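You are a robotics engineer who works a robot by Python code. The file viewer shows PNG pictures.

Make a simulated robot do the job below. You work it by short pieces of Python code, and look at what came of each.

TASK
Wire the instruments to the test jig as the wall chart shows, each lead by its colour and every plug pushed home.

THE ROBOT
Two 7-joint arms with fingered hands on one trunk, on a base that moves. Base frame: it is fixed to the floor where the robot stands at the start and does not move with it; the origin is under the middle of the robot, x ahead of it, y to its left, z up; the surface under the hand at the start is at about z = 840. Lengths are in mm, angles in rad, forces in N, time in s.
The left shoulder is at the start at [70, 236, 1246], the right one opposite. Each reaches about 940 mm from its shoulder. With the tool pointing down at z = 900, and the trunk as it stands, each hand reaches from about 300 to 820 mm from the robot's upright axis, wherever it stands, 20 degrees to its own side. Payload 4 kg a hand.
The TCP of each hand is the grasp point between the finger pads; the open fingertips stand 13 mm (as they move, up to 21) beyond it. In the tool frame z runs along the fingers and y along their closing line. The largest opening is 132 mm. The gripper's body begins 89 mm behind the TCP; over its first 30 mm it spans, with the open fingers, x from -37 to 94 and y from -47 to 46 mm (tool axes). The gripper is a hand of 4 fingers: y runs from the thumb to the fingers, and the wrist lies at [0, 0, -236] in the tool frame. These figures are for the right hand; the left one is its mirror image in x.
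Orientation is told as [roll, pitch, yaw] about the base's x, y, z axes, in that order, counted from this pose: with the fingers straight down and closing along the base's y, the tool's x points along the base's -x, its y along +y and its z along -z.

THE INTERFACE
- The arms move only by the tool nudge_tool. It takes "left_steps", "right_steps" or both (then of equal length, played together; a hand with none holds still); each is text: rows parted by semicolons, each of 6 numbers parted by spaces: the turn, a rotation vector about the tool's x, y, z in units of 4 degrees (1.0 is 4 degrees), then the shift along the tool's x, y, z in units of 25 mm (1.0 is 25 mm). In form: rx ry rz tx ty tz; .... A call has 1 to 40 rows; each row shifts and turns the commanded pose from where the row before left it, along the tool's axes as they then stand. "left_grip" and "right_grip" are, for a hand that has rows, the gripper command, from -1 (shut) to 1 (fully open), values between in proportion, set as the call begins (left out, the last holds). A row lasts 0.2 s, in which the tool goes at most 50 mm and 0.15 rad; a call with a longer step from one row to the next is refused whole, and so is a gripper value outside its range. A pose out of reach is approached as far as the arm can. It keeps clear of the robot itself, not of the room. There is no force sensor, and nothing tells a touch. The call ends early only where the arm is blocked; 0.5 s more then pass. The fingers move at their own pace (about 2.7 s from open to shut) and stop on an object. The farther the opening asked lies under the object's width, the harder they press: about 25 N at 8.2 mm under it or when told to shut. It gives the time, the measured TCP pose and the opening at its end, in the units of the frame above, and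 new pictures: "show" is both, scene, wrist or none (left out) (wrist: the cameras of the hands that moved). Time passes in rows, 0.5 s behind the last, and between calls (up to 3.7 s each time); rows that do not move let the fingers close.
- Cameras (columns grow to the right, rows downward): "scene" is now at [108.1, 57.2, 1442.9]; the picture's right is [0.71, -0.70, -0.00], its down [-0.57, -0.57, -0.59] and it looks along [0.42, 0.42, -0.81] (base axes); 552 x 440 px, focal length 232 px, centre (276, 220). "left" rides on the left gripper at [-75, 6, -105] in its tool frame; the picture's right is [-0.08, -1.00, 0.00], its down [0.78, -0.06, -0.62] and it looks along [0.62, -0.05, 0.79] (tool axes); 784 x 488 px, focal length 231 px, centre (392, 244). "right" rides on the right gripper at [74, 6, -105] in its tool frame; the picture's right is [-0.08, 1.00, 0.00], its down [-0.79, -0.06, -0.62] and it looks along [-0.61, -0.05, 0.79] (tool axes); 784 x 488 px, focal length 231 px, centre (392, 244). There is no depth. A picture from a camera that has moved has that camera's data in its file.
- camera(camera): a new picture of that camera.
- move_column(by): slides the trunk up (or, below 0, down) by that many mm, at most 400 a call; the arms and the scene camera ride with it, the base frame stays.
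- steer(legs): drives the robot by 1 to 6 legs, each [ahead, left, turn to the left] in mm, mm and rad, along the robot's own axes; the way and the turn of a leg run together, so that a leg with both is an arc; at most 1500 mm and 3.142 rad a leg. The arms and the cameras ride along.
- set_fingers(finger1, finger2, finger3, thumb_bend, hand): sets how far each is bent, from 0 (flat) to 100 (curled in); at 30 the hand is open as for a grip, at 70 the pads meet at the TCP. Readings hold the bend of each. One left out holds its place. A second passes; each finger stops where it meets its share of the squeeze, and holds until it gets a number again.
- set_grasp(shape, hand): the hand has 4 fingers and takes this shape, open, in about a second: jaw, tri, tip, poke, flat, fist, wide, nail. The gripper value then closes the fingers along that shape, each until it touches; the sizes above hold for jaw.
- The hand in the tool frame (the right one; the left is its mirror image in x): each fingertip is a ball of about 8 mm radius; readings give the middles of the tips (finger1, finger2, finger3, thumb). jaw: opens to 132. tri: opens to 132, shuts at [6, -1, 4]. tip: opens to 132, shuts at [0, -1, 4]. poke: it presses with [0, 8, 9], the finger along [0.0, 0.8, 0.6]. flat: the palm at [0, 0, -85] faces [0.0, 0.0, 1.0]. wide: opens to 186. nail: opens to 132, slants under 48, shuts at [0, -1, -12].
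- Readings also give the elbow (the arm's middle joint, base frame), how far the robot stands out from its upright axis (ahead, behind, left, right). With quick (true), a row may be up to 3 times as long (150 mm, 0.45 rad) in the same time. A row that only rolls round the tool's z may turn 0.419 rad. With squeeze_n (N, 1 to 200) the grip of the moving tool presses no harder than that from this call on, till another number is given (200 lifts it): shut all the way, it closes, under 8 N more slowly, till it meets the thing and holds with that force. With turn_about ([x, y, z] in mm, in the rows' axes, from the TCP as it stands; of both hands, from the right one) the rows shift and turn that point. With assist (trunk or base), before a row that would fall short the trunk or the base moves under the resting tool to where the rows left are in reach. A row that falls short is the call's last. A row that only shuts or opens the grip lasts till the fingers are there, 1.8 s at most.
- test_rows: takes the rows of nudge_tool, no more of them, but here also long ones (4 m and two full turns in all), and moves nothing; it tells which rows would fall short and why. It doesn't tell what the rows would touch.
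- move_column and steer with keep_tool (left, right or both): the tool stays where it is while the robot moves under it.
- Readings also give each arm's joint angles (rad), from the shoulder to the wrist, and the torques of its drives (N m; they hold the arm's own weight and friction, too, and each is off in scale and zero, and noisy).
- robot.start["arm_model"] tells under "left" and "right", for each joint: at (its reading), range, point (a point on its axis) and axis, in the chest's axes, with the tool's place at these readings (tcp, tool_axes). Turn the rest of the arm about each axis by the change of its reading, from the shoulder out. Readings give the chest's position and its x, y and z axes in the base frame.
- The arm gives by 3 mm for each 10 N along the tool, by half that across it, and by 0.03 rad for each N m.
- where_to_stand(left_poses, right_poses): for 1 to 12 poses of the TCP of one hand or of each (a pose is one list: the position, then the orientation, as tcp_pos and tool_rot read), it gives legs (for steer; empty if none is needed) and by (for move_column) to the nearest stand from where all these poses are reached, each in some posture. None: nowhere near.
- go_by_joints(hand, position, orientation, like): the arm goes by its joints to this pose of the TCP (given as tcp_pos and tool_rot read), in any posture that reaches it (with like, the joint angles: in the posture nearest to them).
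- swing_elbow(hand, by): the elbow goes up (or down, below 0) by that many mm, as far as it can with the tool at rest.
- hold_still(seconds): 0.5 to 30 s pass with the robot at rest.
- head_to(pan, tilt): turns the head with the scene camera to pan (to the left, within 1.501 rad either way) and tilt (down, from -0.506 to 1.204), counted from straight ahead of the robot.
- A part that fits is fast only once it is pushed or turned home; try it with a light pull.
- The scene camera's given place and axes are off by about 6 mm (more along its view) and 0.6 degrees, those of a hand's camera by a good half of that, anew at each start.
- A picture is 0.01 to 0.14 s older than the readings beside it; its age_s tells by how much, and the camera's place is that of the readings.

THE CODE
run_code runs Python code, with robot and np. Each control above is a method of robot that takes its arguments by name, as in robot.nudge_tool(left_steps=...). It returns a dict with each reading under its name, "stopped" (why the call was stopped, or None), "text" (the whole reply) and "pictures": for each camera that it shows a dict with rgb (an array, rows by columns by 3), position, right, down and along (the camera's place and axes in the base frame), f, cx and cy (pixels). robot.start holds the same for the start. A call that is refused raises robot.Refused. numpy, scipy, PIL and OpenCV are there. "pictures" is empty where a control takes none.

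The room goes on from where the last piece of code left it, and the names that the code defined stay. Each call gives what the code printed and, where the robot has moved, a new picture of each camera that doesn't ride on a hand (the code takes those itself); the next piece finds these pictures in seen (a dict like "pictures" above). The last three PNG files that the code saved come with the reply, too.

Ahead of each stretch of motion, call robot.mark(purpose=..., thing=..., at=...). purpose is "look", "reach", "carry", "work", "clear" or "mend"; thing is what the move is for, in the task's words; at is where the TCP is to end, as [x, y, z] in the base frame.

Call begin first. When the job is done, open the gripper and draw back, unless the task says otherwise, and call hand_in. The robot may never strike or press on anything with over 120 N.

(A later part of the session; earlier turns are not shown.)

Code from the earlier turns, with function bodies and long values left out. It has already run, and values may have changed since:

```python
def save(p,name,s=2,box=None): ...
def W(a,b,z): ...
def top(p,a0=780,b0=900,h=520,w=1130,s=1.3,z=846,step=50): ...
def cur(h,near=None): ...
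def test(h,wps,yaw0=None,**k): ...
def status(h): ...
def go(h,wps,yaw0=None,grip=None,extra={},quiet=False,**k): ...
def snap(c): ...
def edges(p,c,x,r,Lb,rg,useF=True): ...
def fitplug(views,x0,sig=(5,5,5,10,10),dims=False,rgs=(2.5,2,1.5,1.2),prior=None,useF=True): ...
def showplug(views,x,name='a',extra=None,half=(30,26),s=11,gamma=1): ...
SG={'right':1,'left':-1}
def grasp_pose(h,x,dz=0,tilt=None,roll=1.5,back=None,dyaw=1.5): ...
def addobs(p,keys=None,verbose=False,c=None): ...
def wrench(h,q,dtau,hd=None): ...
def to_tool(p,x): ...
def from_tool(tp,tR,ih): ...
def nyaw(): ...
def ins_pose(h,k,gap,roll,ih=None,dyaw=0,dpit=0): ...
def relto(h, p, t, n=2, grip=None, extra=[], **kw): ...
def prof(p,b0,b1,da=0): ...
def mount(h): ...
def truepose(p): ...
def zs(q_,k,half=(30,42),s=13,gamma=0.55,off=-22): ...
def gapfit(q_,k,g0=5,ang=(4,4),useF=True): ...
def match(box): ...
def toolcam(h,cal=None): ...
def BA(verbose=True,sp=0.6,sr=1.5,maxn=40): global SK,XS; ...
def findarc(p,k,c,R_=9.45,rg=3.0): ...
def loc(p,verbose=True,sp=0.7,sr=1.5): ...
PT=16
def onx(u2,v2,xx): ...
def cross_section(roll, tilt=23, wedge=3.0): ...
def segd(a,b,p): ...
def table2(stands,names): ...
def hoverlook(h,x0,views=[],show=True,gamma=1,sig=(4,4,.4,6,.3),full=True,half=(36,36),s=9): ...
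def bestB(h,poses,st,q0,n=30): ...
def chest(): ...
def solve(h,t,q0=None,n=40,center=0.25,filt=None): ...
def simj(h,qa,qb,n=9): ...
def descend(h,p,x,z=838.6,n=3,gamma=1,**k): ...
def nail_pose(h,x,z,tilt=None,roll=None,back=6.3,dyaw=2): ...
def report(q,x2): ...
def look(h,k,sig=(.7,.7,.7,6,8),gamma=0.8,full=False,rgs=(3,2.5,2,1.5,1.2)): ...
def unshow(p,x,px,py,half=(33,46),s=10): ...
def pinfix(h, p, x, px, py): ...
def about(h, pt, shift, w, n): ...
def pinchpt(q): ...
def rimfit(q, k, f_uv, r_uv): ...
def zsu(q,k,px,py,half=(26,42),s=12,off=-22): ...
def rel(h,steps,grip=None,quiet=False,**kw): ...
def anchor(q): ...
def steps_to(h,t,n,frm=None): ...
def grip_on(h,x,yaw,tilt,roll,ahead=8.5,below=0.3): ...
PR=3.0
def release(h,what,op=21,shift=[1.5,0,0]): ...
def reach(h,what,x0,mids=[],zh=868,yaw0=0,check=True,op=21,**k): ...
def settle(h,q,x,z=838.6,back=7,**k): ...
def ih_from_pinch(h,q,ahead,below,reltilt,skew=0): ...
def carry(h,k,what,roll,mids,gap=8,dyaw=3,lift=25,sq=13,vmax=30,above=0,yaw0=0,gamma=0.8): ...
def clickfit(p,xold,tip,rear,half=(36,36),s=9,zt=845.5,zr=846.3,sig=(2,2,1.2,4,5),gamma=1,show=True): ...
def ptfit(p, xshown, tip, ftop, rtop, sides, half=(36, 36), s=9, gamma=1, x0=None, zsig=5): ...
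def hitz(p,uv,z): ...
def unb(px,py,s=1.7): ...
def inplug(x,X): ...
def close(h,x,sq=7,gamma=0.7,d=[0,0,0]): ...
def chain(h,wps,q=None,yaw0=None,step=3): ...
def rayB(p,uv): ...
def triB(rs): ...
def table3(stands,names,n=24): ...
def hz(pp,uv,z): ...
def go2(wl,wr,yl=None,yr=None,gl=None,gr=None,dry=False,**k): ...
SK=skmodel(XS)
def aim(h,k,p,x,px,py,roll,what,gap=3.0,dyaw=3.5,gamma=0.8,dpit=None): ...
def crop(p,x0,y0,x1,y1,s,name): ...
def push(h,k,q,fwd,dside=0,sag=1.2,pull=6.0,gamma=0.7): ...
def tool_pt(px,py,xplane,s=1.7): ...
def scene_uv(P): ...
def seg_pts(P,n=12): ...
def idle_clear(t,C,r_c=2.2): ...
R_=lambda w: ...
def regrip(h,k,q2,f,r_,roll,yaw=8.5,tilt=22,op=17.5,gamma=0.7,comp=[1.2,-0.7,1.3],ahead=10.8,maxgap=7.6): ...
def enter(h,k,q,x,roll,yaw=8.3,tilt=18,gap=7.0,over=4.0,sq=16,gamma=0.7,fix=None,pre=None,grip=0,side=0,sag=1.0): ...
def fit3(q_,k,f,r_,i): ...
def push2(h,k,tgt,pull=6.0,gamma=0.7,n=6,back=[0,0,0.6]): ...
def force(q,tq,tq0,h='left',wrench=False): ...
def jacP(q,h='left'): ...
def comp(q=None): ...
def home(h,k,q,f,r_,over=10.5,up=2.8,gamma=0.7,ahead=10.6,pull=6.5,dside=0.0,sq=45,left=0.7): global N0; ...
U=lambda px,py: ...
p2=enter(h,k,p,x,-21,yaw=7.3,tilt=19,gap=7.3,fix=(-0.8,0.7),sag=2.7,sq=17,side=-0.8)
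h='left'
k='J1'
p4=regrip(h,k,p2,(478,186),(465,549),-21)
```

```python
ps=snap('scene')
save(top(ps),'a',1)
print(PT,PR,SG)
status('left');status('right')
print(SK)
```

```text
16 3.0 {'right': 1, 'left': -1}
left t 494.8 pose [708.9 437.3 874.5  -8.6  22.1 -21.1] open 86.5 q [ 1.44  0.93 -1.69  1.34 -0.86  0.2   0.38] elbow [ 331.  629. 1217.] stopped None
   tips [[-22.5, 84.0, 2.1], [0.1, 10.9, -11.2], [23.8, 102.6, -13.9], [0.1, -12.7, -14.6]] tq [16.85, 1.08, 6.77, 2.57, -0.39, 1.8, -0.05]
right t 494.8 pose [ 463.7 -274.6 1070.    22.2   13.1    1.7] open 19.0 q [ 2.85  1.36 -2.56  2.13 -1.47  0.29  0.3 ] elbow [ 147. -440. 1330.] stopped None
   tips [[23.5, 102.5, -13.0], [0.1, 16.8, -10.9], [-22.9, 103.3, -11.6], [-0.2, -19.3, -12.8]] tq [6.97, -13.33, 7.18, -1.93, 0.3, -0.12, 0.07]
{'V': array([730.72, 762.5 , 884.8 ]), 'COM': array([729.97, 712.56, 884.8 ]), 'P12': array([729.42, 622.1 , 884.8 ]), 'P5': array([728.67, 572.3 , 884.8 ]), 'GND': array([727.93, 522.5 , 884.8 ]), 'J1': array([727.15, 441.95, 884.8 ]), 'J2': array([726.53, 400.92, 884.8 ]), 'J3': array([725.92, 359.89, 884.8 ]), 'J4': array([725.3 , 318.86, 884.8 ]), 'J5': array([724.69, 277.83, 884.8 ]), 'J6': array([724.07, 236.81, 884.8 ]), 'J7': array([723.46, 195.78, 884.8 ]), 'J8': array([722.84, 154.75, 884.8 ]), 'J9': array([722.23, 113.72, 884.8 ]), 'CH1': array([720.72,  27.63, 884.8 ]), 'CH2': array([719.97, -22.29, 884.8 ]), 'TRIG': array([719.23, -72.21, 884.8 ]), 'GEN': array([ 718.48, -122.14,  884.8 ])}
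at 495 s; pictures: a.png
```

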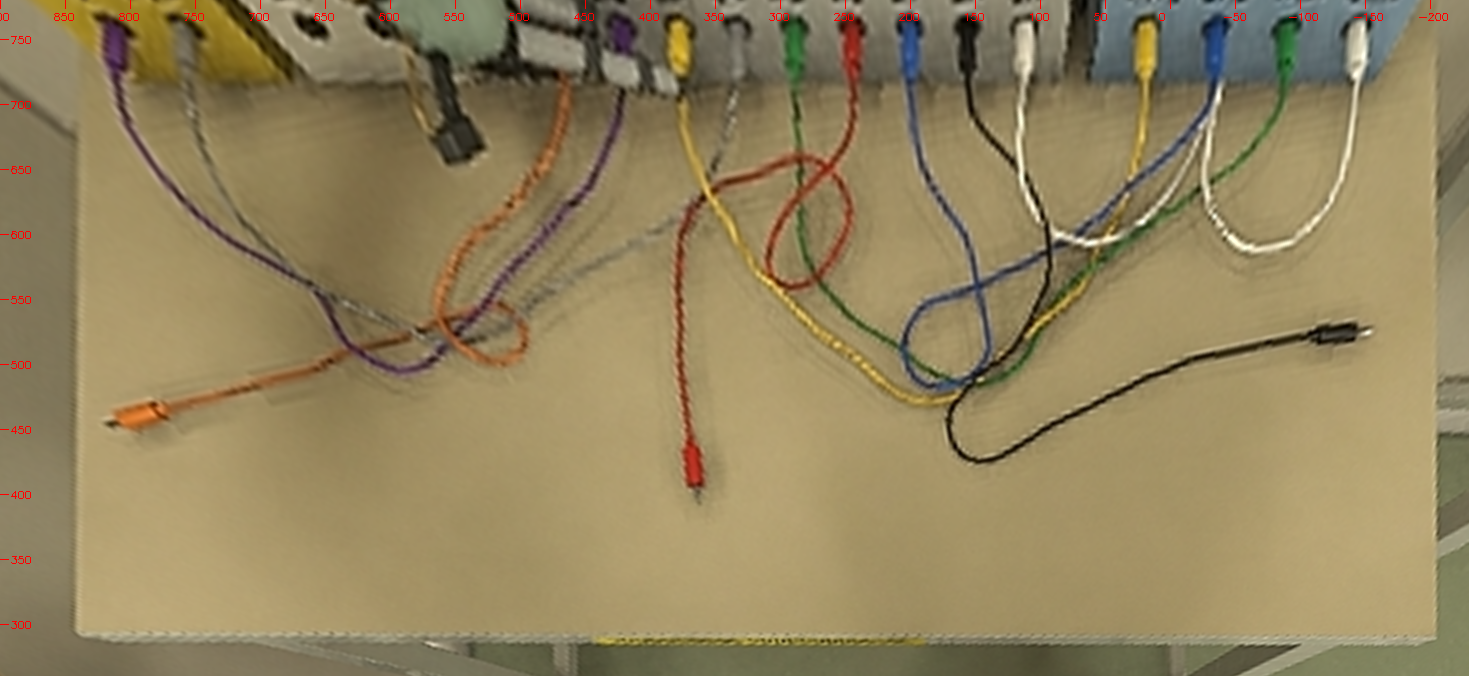

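```python
x0=np.array([529,-127,846.3,-85,0]);c0=cur(h)
hv=nail_pose(h,x0,876,dyaw=4);print(hv)
wps=[c0+[-24,0,42,0,-2,1],[590,300,945,-30,20,-12],[535,-40,925,-80,18,-4],hv]
chain(h,wps+[nail_pose(h,x0,838.6,dyaw=5)])
r=test(h,wps+[nail_pose(h,x0,838.6,dyaw=5)],wmax=0.146)
print(chest())
```

```text
[ 527.23 -123.92  876.    -89.     16.     -3.  ]
[697. 437. 896.  -9.  21. -21.] [ 1.5   0.95 -1.71  1.38 -0.9   0.21  0.41] 0.57 [ 331.  630. 1229.]
[629. 356. 933. -21.  20. -15.] [ 1.67  0.96 -1.8   1.73 -0.98  0.12  0.48] 0.49 [ 329.  631. 1264.]
[581. 247. 942. -38.  20. -11.] [ 1.75  0.76 -1.87  1.88 -0.97  0.08  0.51] 0.5 [ 373.  583. 1289.]
[562. 127. 935. -55.  19.  -8.] [ 1.77  0.44 -1.91  1.78 -0.93  0.12  0.43] 0.54 [ 426.  485. 1303.]
[543.   7. 928. -73.  18.  -5.] [ 1.76  0.1  -1.92  1.55 -0.91  0.21  0.27] 0.5 [ 447.  367. 1306.]
[ 529. -104.  888.  -87.   16.   -3.] [ 1.66 -0.28 -1.94  1.11 -0.95  0.32  0.  ] 0.12 [ 427.  239. 1266.]
[ 527. -124.  839.  -90.   16.   -3.] [ 1.4  -0.37 -1.71  0.81 -1.16  0.09 -0.36] 0.03 [ 408.  209. 1191.]
18 rows
every row is in reach
left fingertips at the last pose, as now bent (base frame): [[446.0, 45.0, 835.0], [522.0, 52.0, 851.0], [443.0, 2.0, 863.0], [545.0, 60.0, 852.0]]
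(array([  34.18,  133.66, 1249.1 ]), array([[ 1.  ,  0.01,  0.  ],
       [-0.01,  1.  ,  0.  ],
       [-0.  , -0.  ,  1.  ]]))
at 495 s; pictures: scene
```

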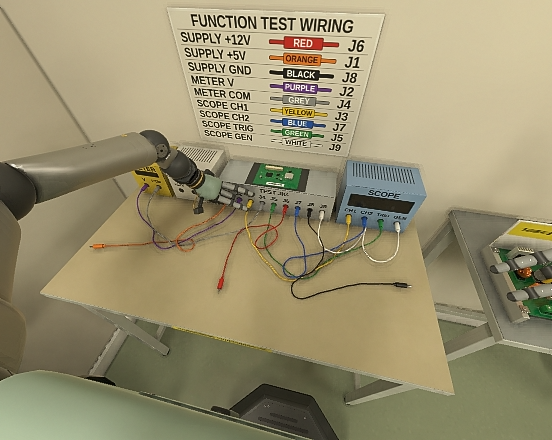

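```python
for tl,rl in ((16,3),(19,3),(21,3),(21,0),(21,6)):
    t=nail_pose(h,x0,838.6,tilt=tl,roll=rl,dyaw=5)
    q,m,el=solve(h,t,q0=[1.66,-0.28,-1.94,1.11,-0.95,0.32,0.],center=0.05);print(tl,rl,np.round(q,2),round(m,2),np.round(el))
print([j['range'] for j in robot.start['arm_model']['left']['joints']] if 'joints' in robot.start['arm_model']['left'] else robot.start['arm_model']['left'])
```

```text
16 3 [ 1.4  -0.37 -1.71  0.81 -1.16  0.09 -0.36] 0.03 [ 408.  209. 1191.]
19 3 [ 1.52 -0.33 -1.95  0.97 -0.91  0.27 -0.14] 0.07 [ 419.  223. 1221.]
21 3 [ 1.51 -0.3  -1.93  1.01 -0.89  0.25 -0.14] 0.1 [ 424.  234. 1218.]
21 0 [ 1.51 -0.28 -1.92  1.07 -0.88  0.16 -0.14] 0.12 [ 426.  239. 1217.]
21 6 [ 1.51 -0.32 -1.96  0.95 -0.89  0.34 -0.15] 0.08 [ 421.  227. 1217.]
{'at': [0.20752, 2.53945, 0.0569, 2.13558, -1.16553, 0.93934, -2.44765], 'range': [[-1.15192, 2.96706], [-0.40143, 2.56563], [-2.56563, 2.56563], [0.03491, 2.51327], [-1.46608, 1.46608], [-2.00713, 2.00713], [-3.00197, 3.00197]], 'point': [[66.7, 160.1, 0.7], [66.7, 233.4, 0.9], [48.8, 292.3, 84.9], [37.4, 428.2, 288.7], [304.4, 346.5, 249.8], [345.2, 395.3, 203.8], [345.4, 395.4, 148.8]], 'axis': [[0.0, -1.0, -0.0017], [0.978, -0.0004, 0.2086], [0.1719, -0.5651, -0.8069], [0.1735, 0.8237, -0.5399], [-0.3738, -0.4521, -0.8099], [-0.7689, 0.6393, -0.002], [-0.0045, -0.0023, 1.0]], 'slides': [False, False, False, False, False, False, False], 'tcp': [346.2, 395.8, -32.6], 'tool_axes': [[-1.0, -0.0003, -0.0045], [-0.0003, 1.0, 0.0023], [0.0045, 0.0023, -1.0]]}
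at 495 s; pictures: none, as the robot has not moved
```

```python
release(h,'orange plug in J1',op=18,shift=[3.5,0,0])
c0=cur(h)
hv=nail_pose(h,x0,876,tilt=20,roll=2,dyaw=4)
robot.mark(purpose='reach',thing='black lead, free plug',at=W(*nail_pose(h,x0,838.6,tilt=20,roll=2,dyaw=5)[:3]).tolist())
go(h,[c0+[-24,0,42,0,-2,1],[590,300,945,-30,20,-12],[535,-40,925,-80,20,-3],hv],grip=19,wmax=0.146)
p,x=hoverlook(h,x0,sig=(6,6,.4,8,.3),gamma=0.7)
```

```text
left t 499.7 pose [ 526.6 -124.9  874.6  -89.    20.1   -1.8] open 18.6 q [ 1.56 -0.28 -1.84  1.08 -0.98  0.2  -0.12] elbow [ 425.  241. 1235.] stopped None
   tips [[-23.6, 101.5, -11.6], [0.1, 17.0, -10.7], [23.2, 103.5, -12.1], [0.5, -19.0, -12.5]] tq [17.95, 0.03, 6.52, -0.67, 0.59, 0.04, 0.04]
loc [-0.31 -0.29 -0.49  0.01  0.41 -0.25] {'GEN*': [-0.0, -0.0]}
plug [ 529.26 -123.86  846.05  -84.48    0.05] [0.06 0.48 0.37 0.39 0.3 ] vs guess [ 0.26  3.14 -0.25  0.52  0.05]
at 500 s; pictures: scene, a.png, b.png
```

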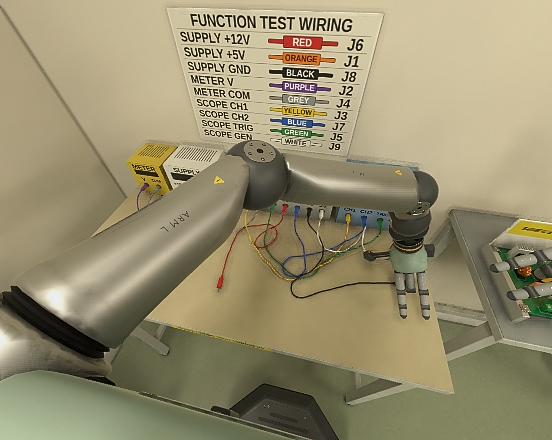

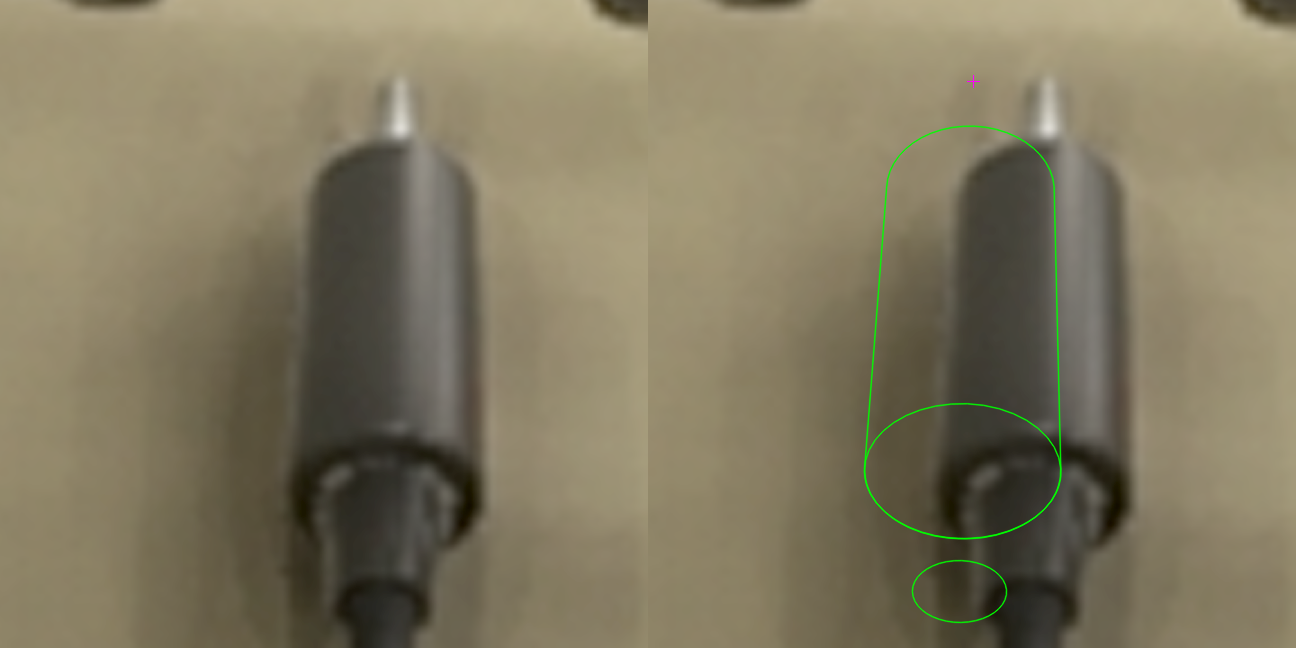

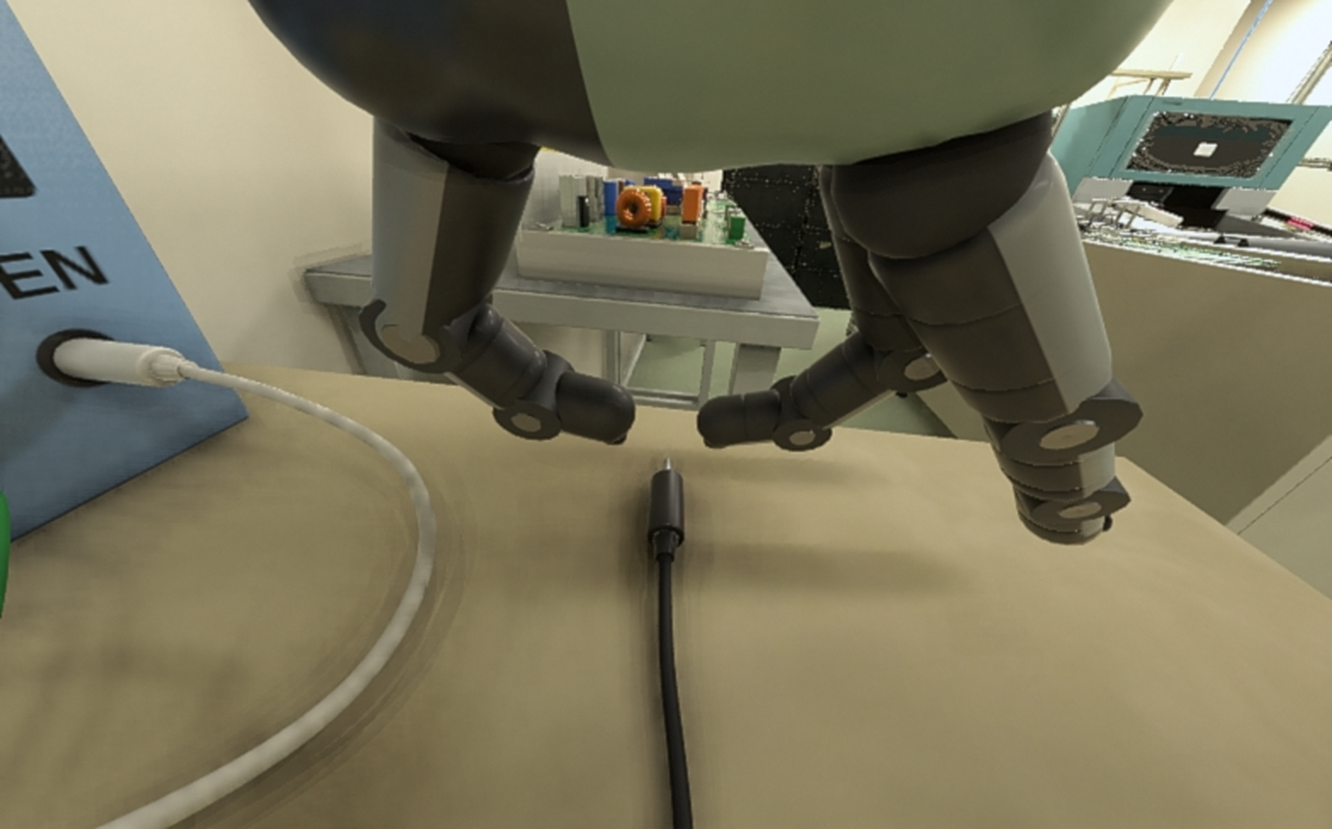

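```python
xs=x.copy()
x=ptfit(p,xs,(398,84),(395,138),(388,436),[(310,220),(296,470),(476,220),(483,470)],zsig=0.4,x0=[524,-123,846.3,-85,0],gamma=0.7)
```

```text
plug [ 524.12 -122.75  846.13  -85.73    2.76] sd [0.11 0.45 0.39 0.41 0.55] res [ 0.43  0.11 -0.16  0.06 -0.58 -1.28 -1.2  -1.05 -0.43  0.28]
at 500 s; pictures: a.png
```

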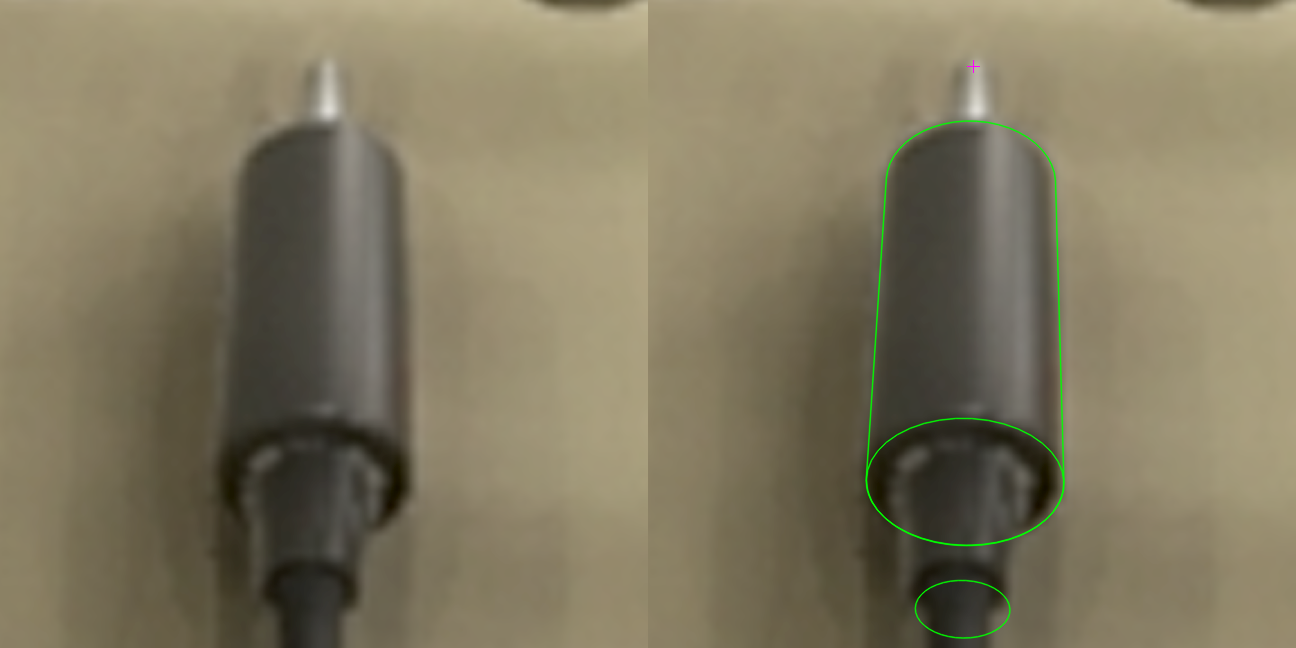

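```python
x[4]=0.5
q_,x2=descend(h,p,x,z=838.6,back=7.3,dyaw=5,tilt=18,roll=3.7,gamma=0.7)
```

```text
delta [ -4.51   6.94 -36.35] [ 2.11  1.79 -1.85]
left t 501.4 pose [ 524.  -117.9  840.6  -90.7   18.    -3.7] open 18.6 q [ 1.51 -0.33 -1.91  0.97 -0.98  0.26 -0.18] elbow [ 417.  226. 1216.] stopped None
   tips [[-22.8, 102.7, -12.3], [0.1, 17.0, -10.7], [23.2, 103.5, -12.1], [0.5, -19.0, -12.5]] tq [17.98, -0.44, 5.86, -1.06, 0.49, 0.3, -0.06]
true [ 523.37 -119.59  840.95] plug [ 524.48 -124.12  846.25  -85.79    0.76] ahead of pinch 7.7 side 0.1 below 5.8 skew -4.8
at 501 s; pictures: scene, a.png
```

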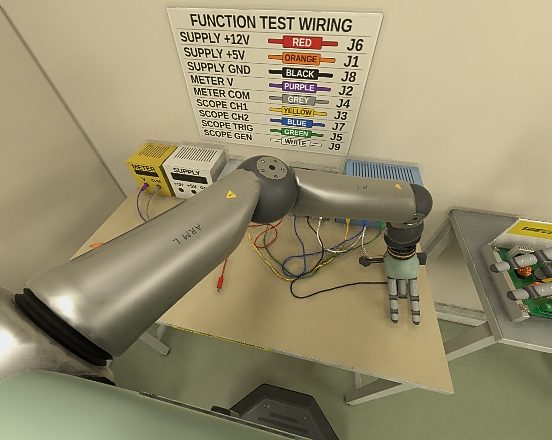

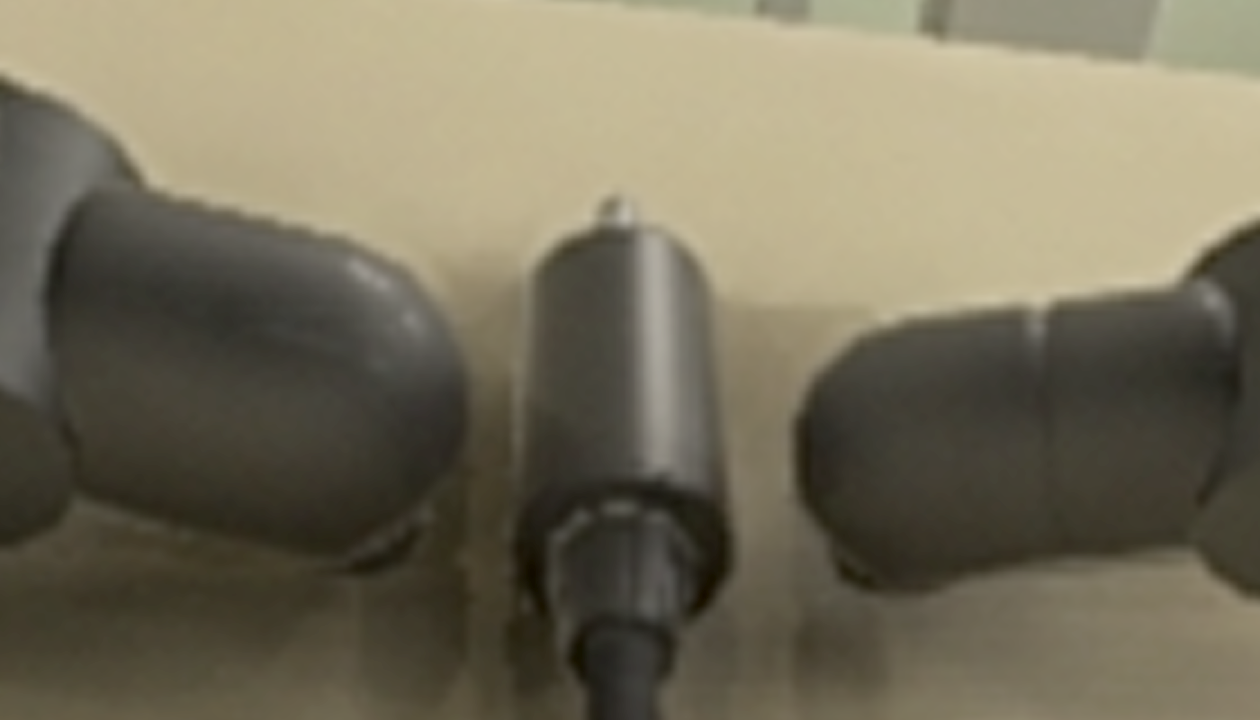

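```python
q_,x=close(h,x2,d=[0,0,-2.3])
```

```text
left t 502.3 pose [ 522.9 -119.2  838.8  -90.7   18.    -3.7] open 9.3 q [ 1.51 -0.32 -1.91  0.98 -0.98  0.25 -0.18] elbow [ 420.  228. 1217.] stopped None
   tips [[-23.1, 102.4, -11.7], [-0.5, 11.9, -11.1], [22.8, 102.0, -11.5], [0.0, -15.6, -13.4]] tq [17.44, -0.82, 5.45, -1.23, 0.41, 0.17, -0.04]
true [ 523.04 -118.87  839.59] plug [ 524.58 -123.44  845.77  -85.83    1.08] ahead of pinch 8.4 side 0.6 below 5.5 skew -4.8 rel tilt 16.5
at 502 s; pictures: scene, a.png
```

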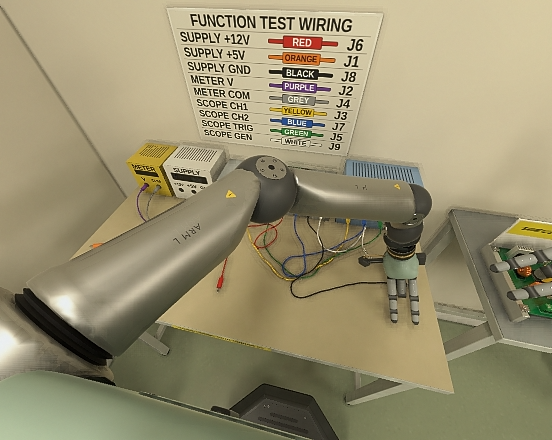

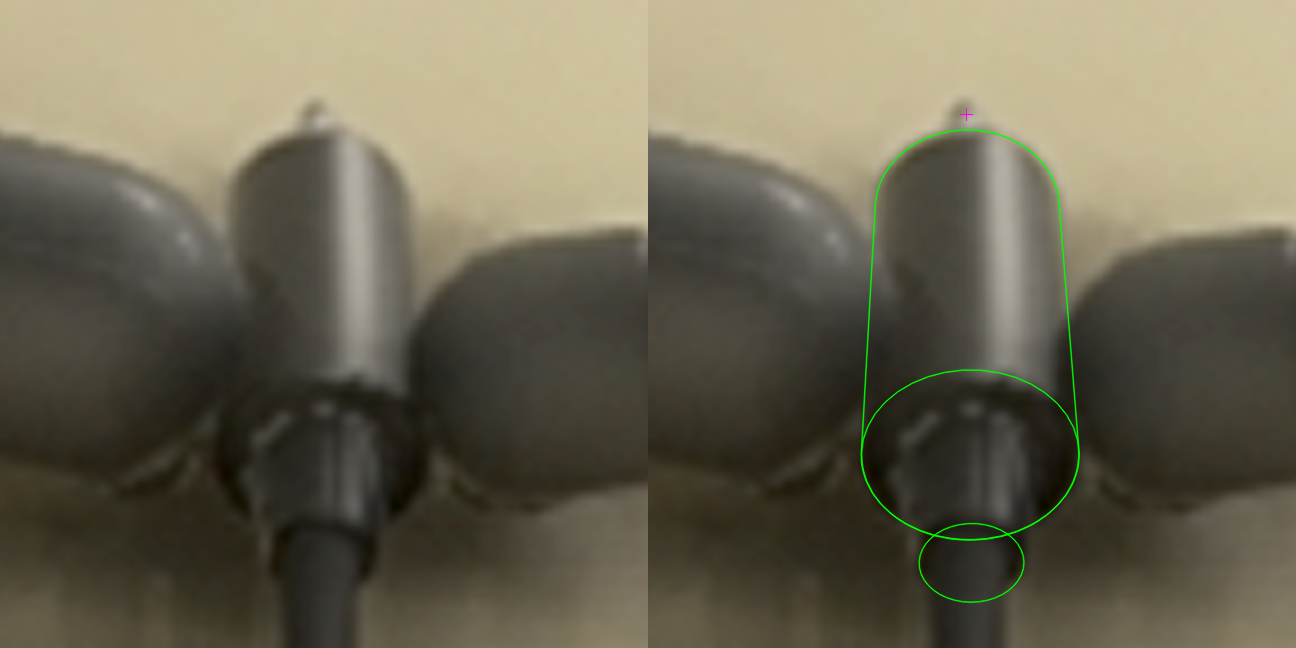

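```python
k='GND';c0=cur(h)
t=ins_pose(h,k,9,-21,dyaw=-3,dpit=-2);print(t)
wps=[c0+[0,0,8,0,0,0],c0+[0,2,28,0,0,0],[525,-50,960,-68,18,-6],[540,110,1005,-32,18,-12],[560,340,990,-12,18,-17],[615,490,935,-8,17,-20],t+[-30,0,20,0,0,0],t]
chain(h,wps)
r=test(h,wps,vmax=32,wmax=0.146)
```

```text
[687.6  521.8  880.42  -8.24  16.25 -21.  ]
[ 523. -117.  864.  -91.   18.   -4.] [ 1.56 -0.3  -1.89  1.02 -0.99  0.28 -0.15] 0.1 [ 422.  230. 1234.]
[526. -48. 955. -68.  18.  -6.] [ 1.78 -0.03 -1.83  1.48 -0.98  0.21  0.42] 0.38 [ 441.  323. 1310.]
[534.  51. 988. -45.  18. -10.] [ 1.9   0.26 -1.87  1.8  -0.94  0.15  0.84] 0.53 [ 429.  423. 1349.]
[ 545.  170. 1001.  -27.   18.  -13.] [ 1.96  0.6  -1.92  2.01 -0.94  0.1   1.03] 0.51 [ 388.  532. 1353.]
[556. 294. 993. -16.  18. -16.] [ 1.94  0.94 -1.94  2.06 -0.99  0.1   0.92] 0.45 [ 319.  627. 1320.]
[586. 412. 964. -10.  18. -18.] [ 1.83  1.15 -1.91  1.87 -1.01  0.17  0.64] 0.46 [ 268.  668. 1283.]
[641. 509. 914.  -8.  17. -21.] [ 1.68  1.1  -1.9   1.44 -0.96  0.36  0.34] 0.5 [ 287.  659. 1259.]
[688. 522. 880.  -8.  16. -21.] [ 1.59  0.93 -1.92  1.12 -0.92  0.47  0.24] 0.55 [ 334.  624. 1242.]
27 rows
every row is in reach
left fingertips at the last pose, as now bent (base frame): [[474.0, 621.0, 921.0], [480.0, 710.0, 894.0], [516.0, 634.0, 934.0], [474.0, 735.0, 887.0]]
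at 502 s; pictures: scene
```

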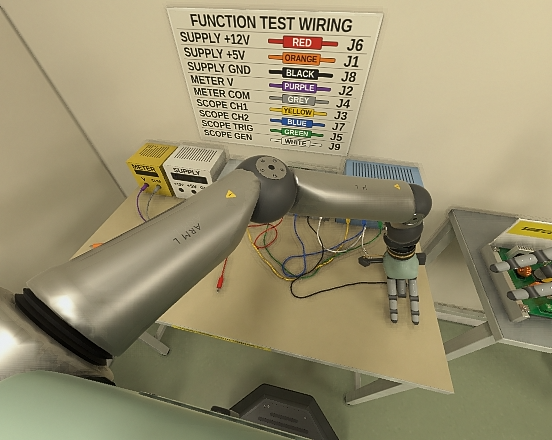

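```python
robot.mark(purpose='carry',thing='black lead to SUPPLY GND',at=W(*t[:3]).tolist())
go(h,wps[:4]+[[570,380,980,-11,18,-18]],grip=0,extra=dict(squeeze_n=13),vmax=30,wmax=0.146)
pl=snap(h);save(pl['rgb'][::-1,::-1],'b',1.7)
ps=snap('scene');crop(ps,130,150,430,330,4,'a')
```

```text
left t 507.6 pose [572.5 382.5 980.2 -11.   17.8 -17.8] open 7.1 q [ 1.66  1.14 -1.62  1.97 -1.15  0.09  0.72] elbow [ 276.  672. 1259.] stopped None
   tips [[-23.1, 78.1, 4.0], [0.0, 11.0, -10.9], [23.0, 78.3, 3.4], [-0.2, -14.5, -12.8]] tq [13.97, -1.03, 7.67, -0.22, 0.67, 0.05, 0.02]
at 508 s; pictures: scene, b.png, a.png
```

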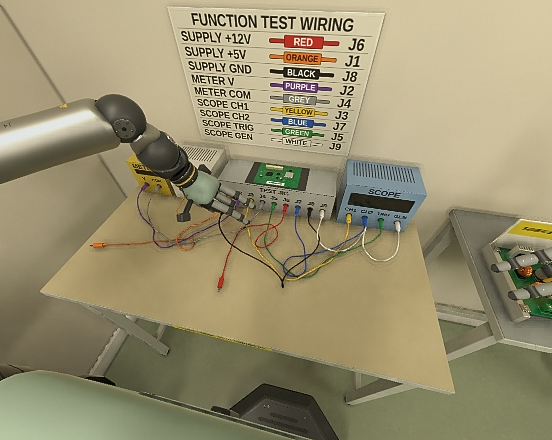

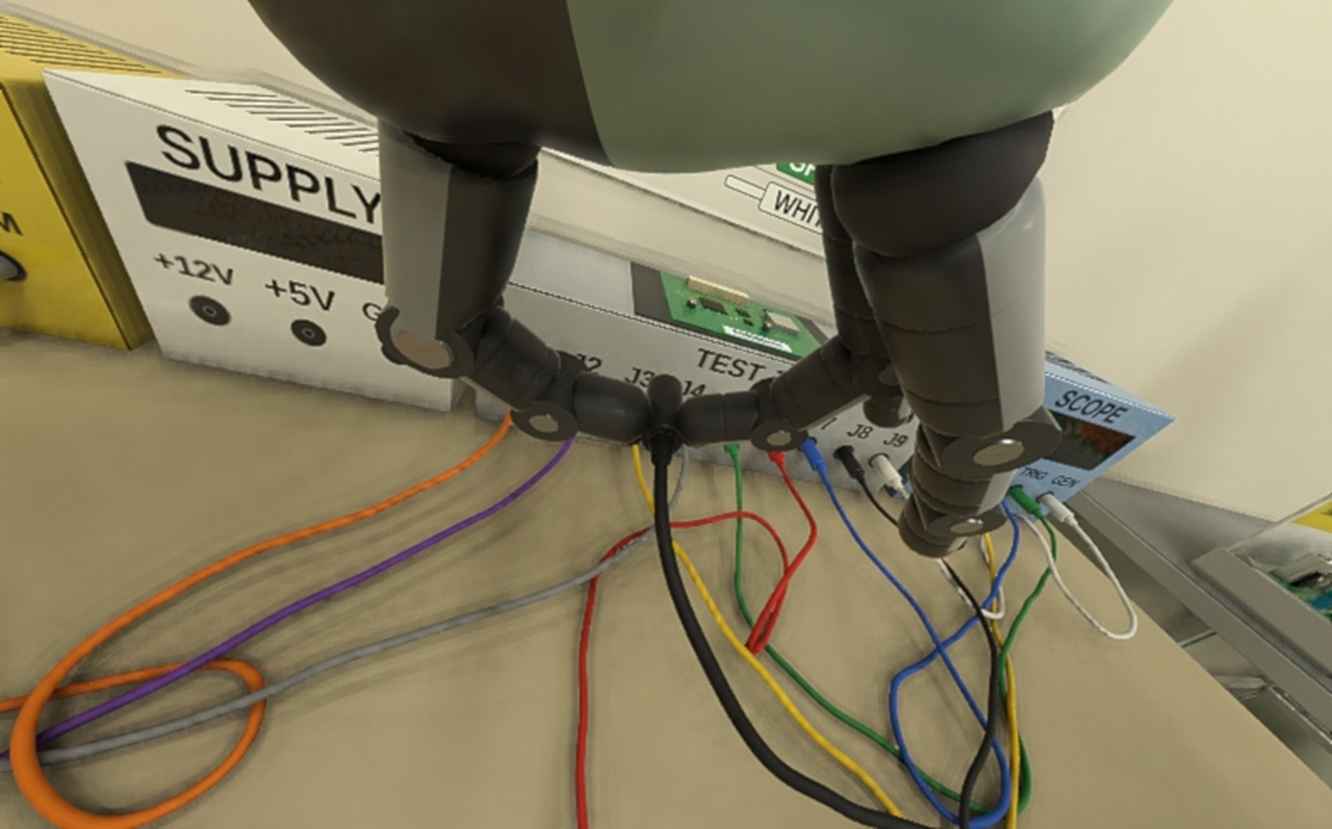

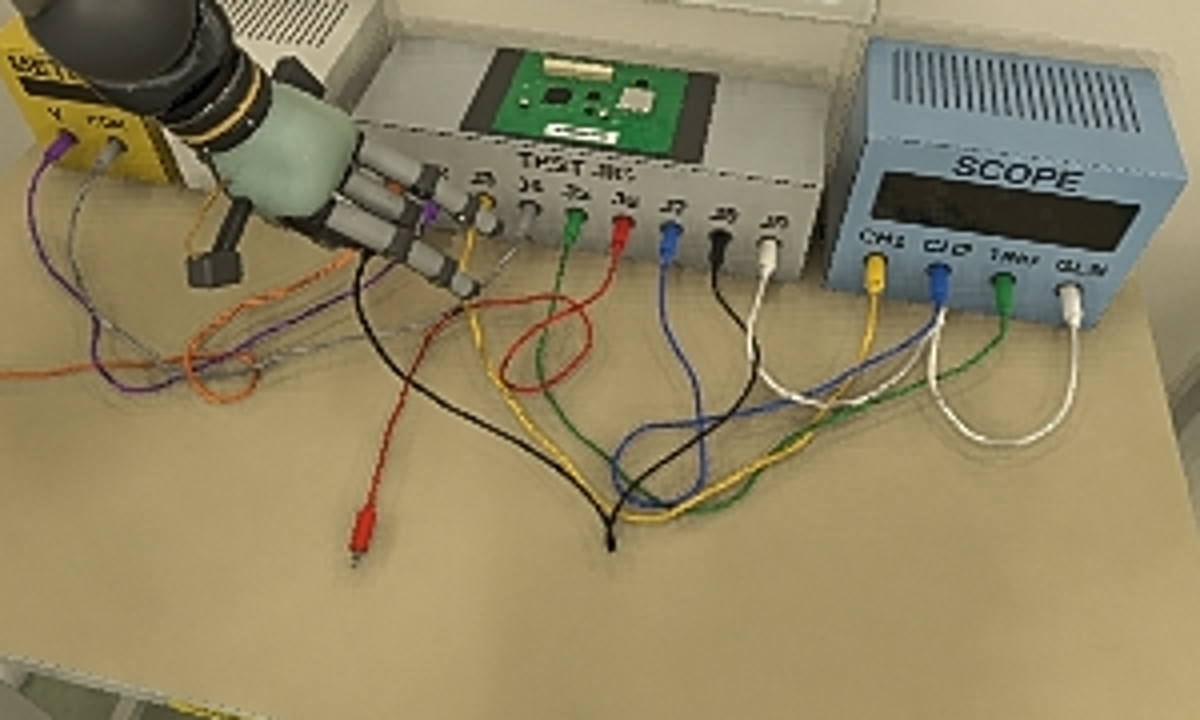

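```python
go(h,[[615,490,935,-8,17,-20],t+[-30,0,20,0,0,0],t],vmax=28,wmax=0.146)
p,x,e=look(h,k,full=True,gamma=0.6)
```

```text
left t 509.8 pose [686.4 519.3 878.5  -8.1  16.4 -21.1] open 7.1 q [ 1.47  0.95 -1.7   1.12 -1.02  0.37  0.17] elbow [ 330.  632. 1227.] stopped None
   tips [[-23.1, 78.1, 4.0], [0.0, 11.0, -10.9], [23.0, 78.3, 3.4], [-0.2, -14.5, -12.8]] tq [17.43, 0.88, 6.55, -0.24, 0.58, 0.43, -0.07]
loc [ 1.39 -0.47 -0.95 -0.67  0.23  0.73] {'P12*': [-0.1, -0.1], 'P5*': [-0.1, -0.1], 'GND*': [0.0, 0.0], 'J2*': [0.3, 0.2], 'J5*': [-0.0, 0.1]}
moved in hand [ 0.09 -0.17  0.11 -0.31  5.73] sd [0.46 0.17 0.35 0.33 0.7 ]
true [687.74 519.25 878.71] plug [692.98 521.7  884.11  -3.98   3.81] ahead of pinch 7.8 side 0.3 below 5.9 skew -2.4 rel tilt 11.3
tip - socket [-8.82 -2.62  1.05]
at 510 s; pictures: scene, a.png, b.png
```

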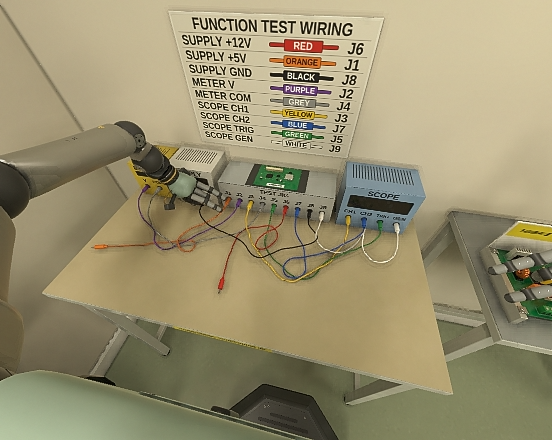

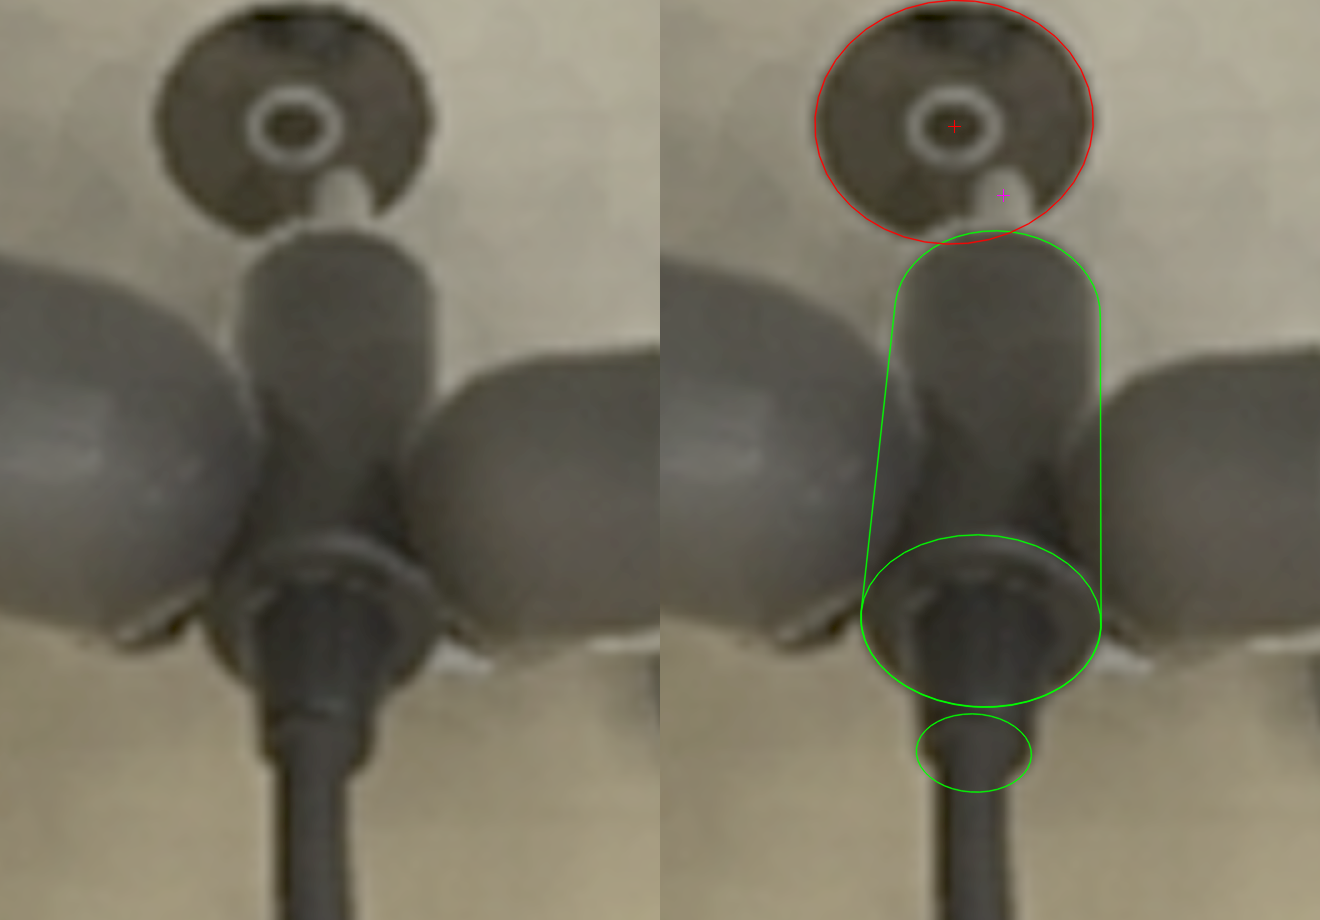

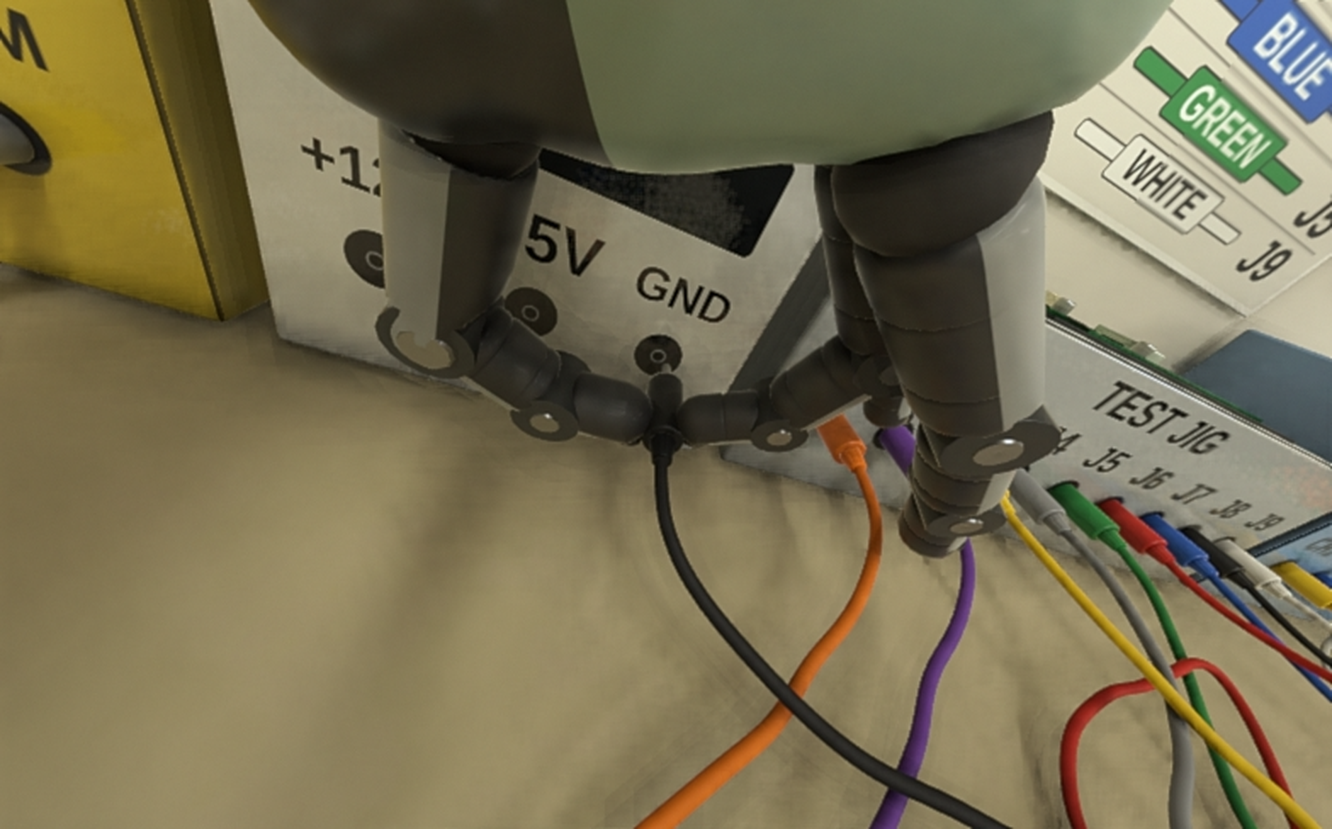

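```python
p,x=aim(h,k,p,x,343,186,-21,'black plug into SUPPLY GND',dpit=1.5,dyaw=3,gap=3.7,gamma=0.6)
```

```text
plug [692.97 521.8  884.31  -3.58   4.68] tip [719.08 520.17 886.46]
delta [4.77 2.59 0.08] [692.51 521.84 878.78  -7.12  12.92 -21.  ]
left t 510.6 pose [691.6 522.1 879.   -7.1  13.3 -21.1] open 7.1 q [ 1.49  0.87 -1.74  1.01 -1.08  0.42  0.14] elbow [ 346.  617. 1227.] stopped None
   tips [[-23.1, 78.1, 4.0], [0.0, 11.0, -10.9], [23.0, 78.3, 3.4], [-0.2, -14.5, -12.8]] tq [19.09, 0.56, 6.08, -0.64, 0.34, 0.55, -0.06]
tip - socket [-3.39 -0.09  0.9 ] [698.35 524.06 884.87  -3.61   1.82]
at 511 s; pictures: scene, a.png
```

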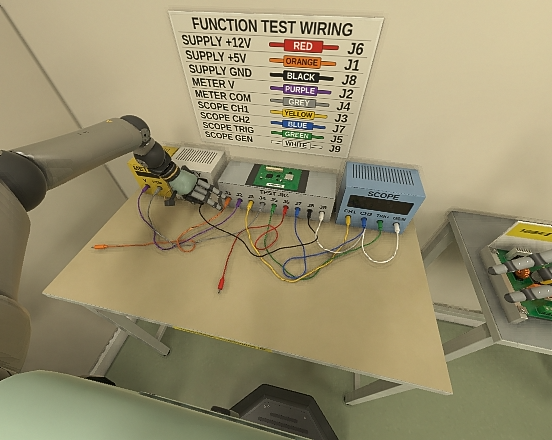

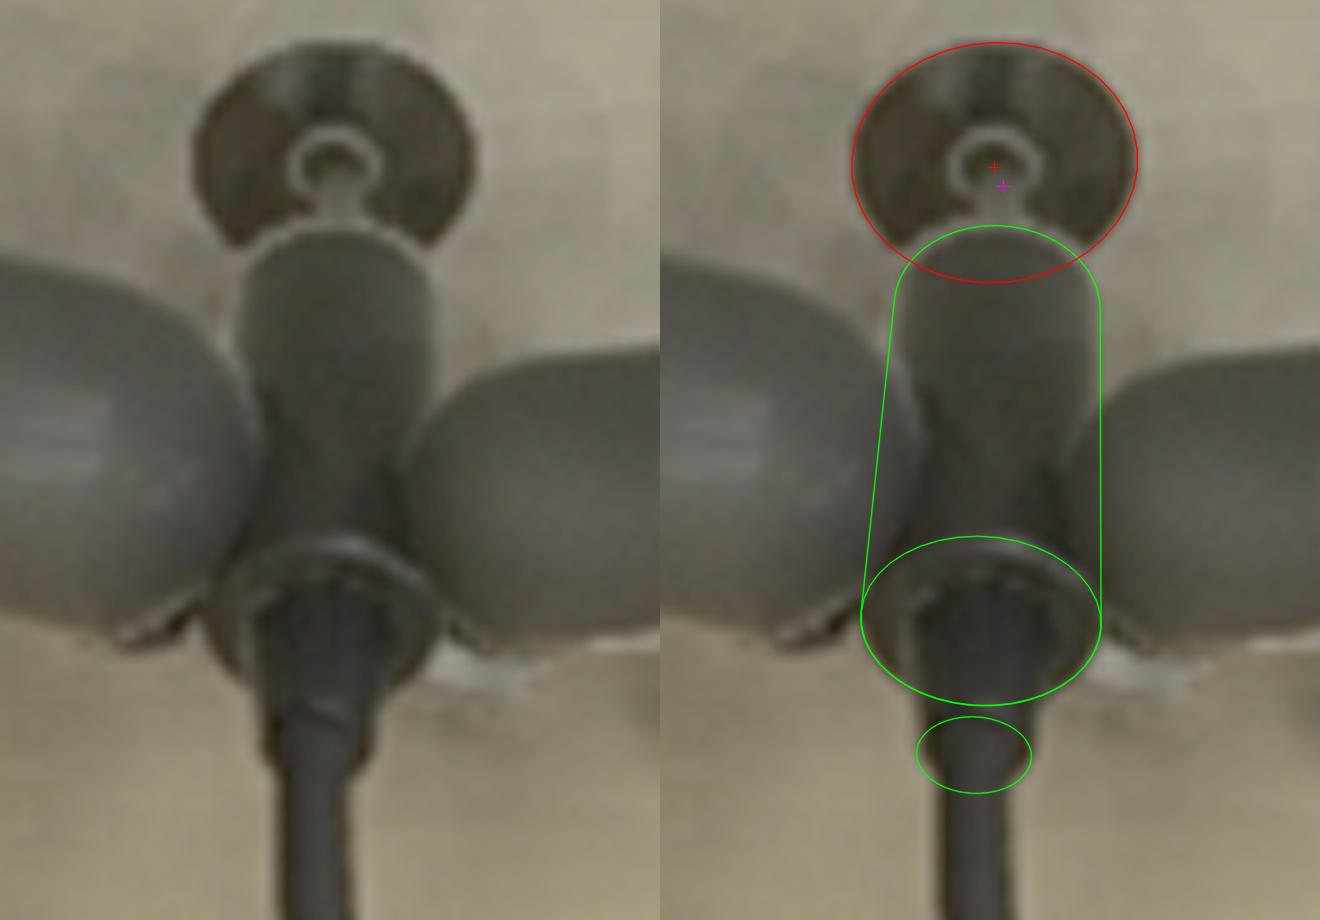

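```python
p2=enter(h,k,p,x,-21,yaw=7.3,tilt=15.2,gap=7.3,fix=(0.2,-0.5),sag=2.5,sq=17,side=-1.0,gamma=0.6)
```

```text
left t 512.0 pose [702.5 521.6 881.   -7.   14.4 -20.9] open 6.1 q [ 1.49  0.85 -1.73  0.97 -1.07  0.43  0.13] elbow [ 352.  608. 1229.] stopped None
   tips [[-23.1, 78.1, 4.0], [0.2, 10.2, -11.3], [23.0, 78.3, 3.4], [-0.2, -13.9, -11.8]] tq [21.43, -0.57, 8.21, -0.38, 1.99, 0.47, -0.05]
[703.34 521.47 882.43] cmd [706.04 518.93 882.27] [26.0, 73.0, 26.0, 89.0]
at 512 s; pictures: scene, a.png
```

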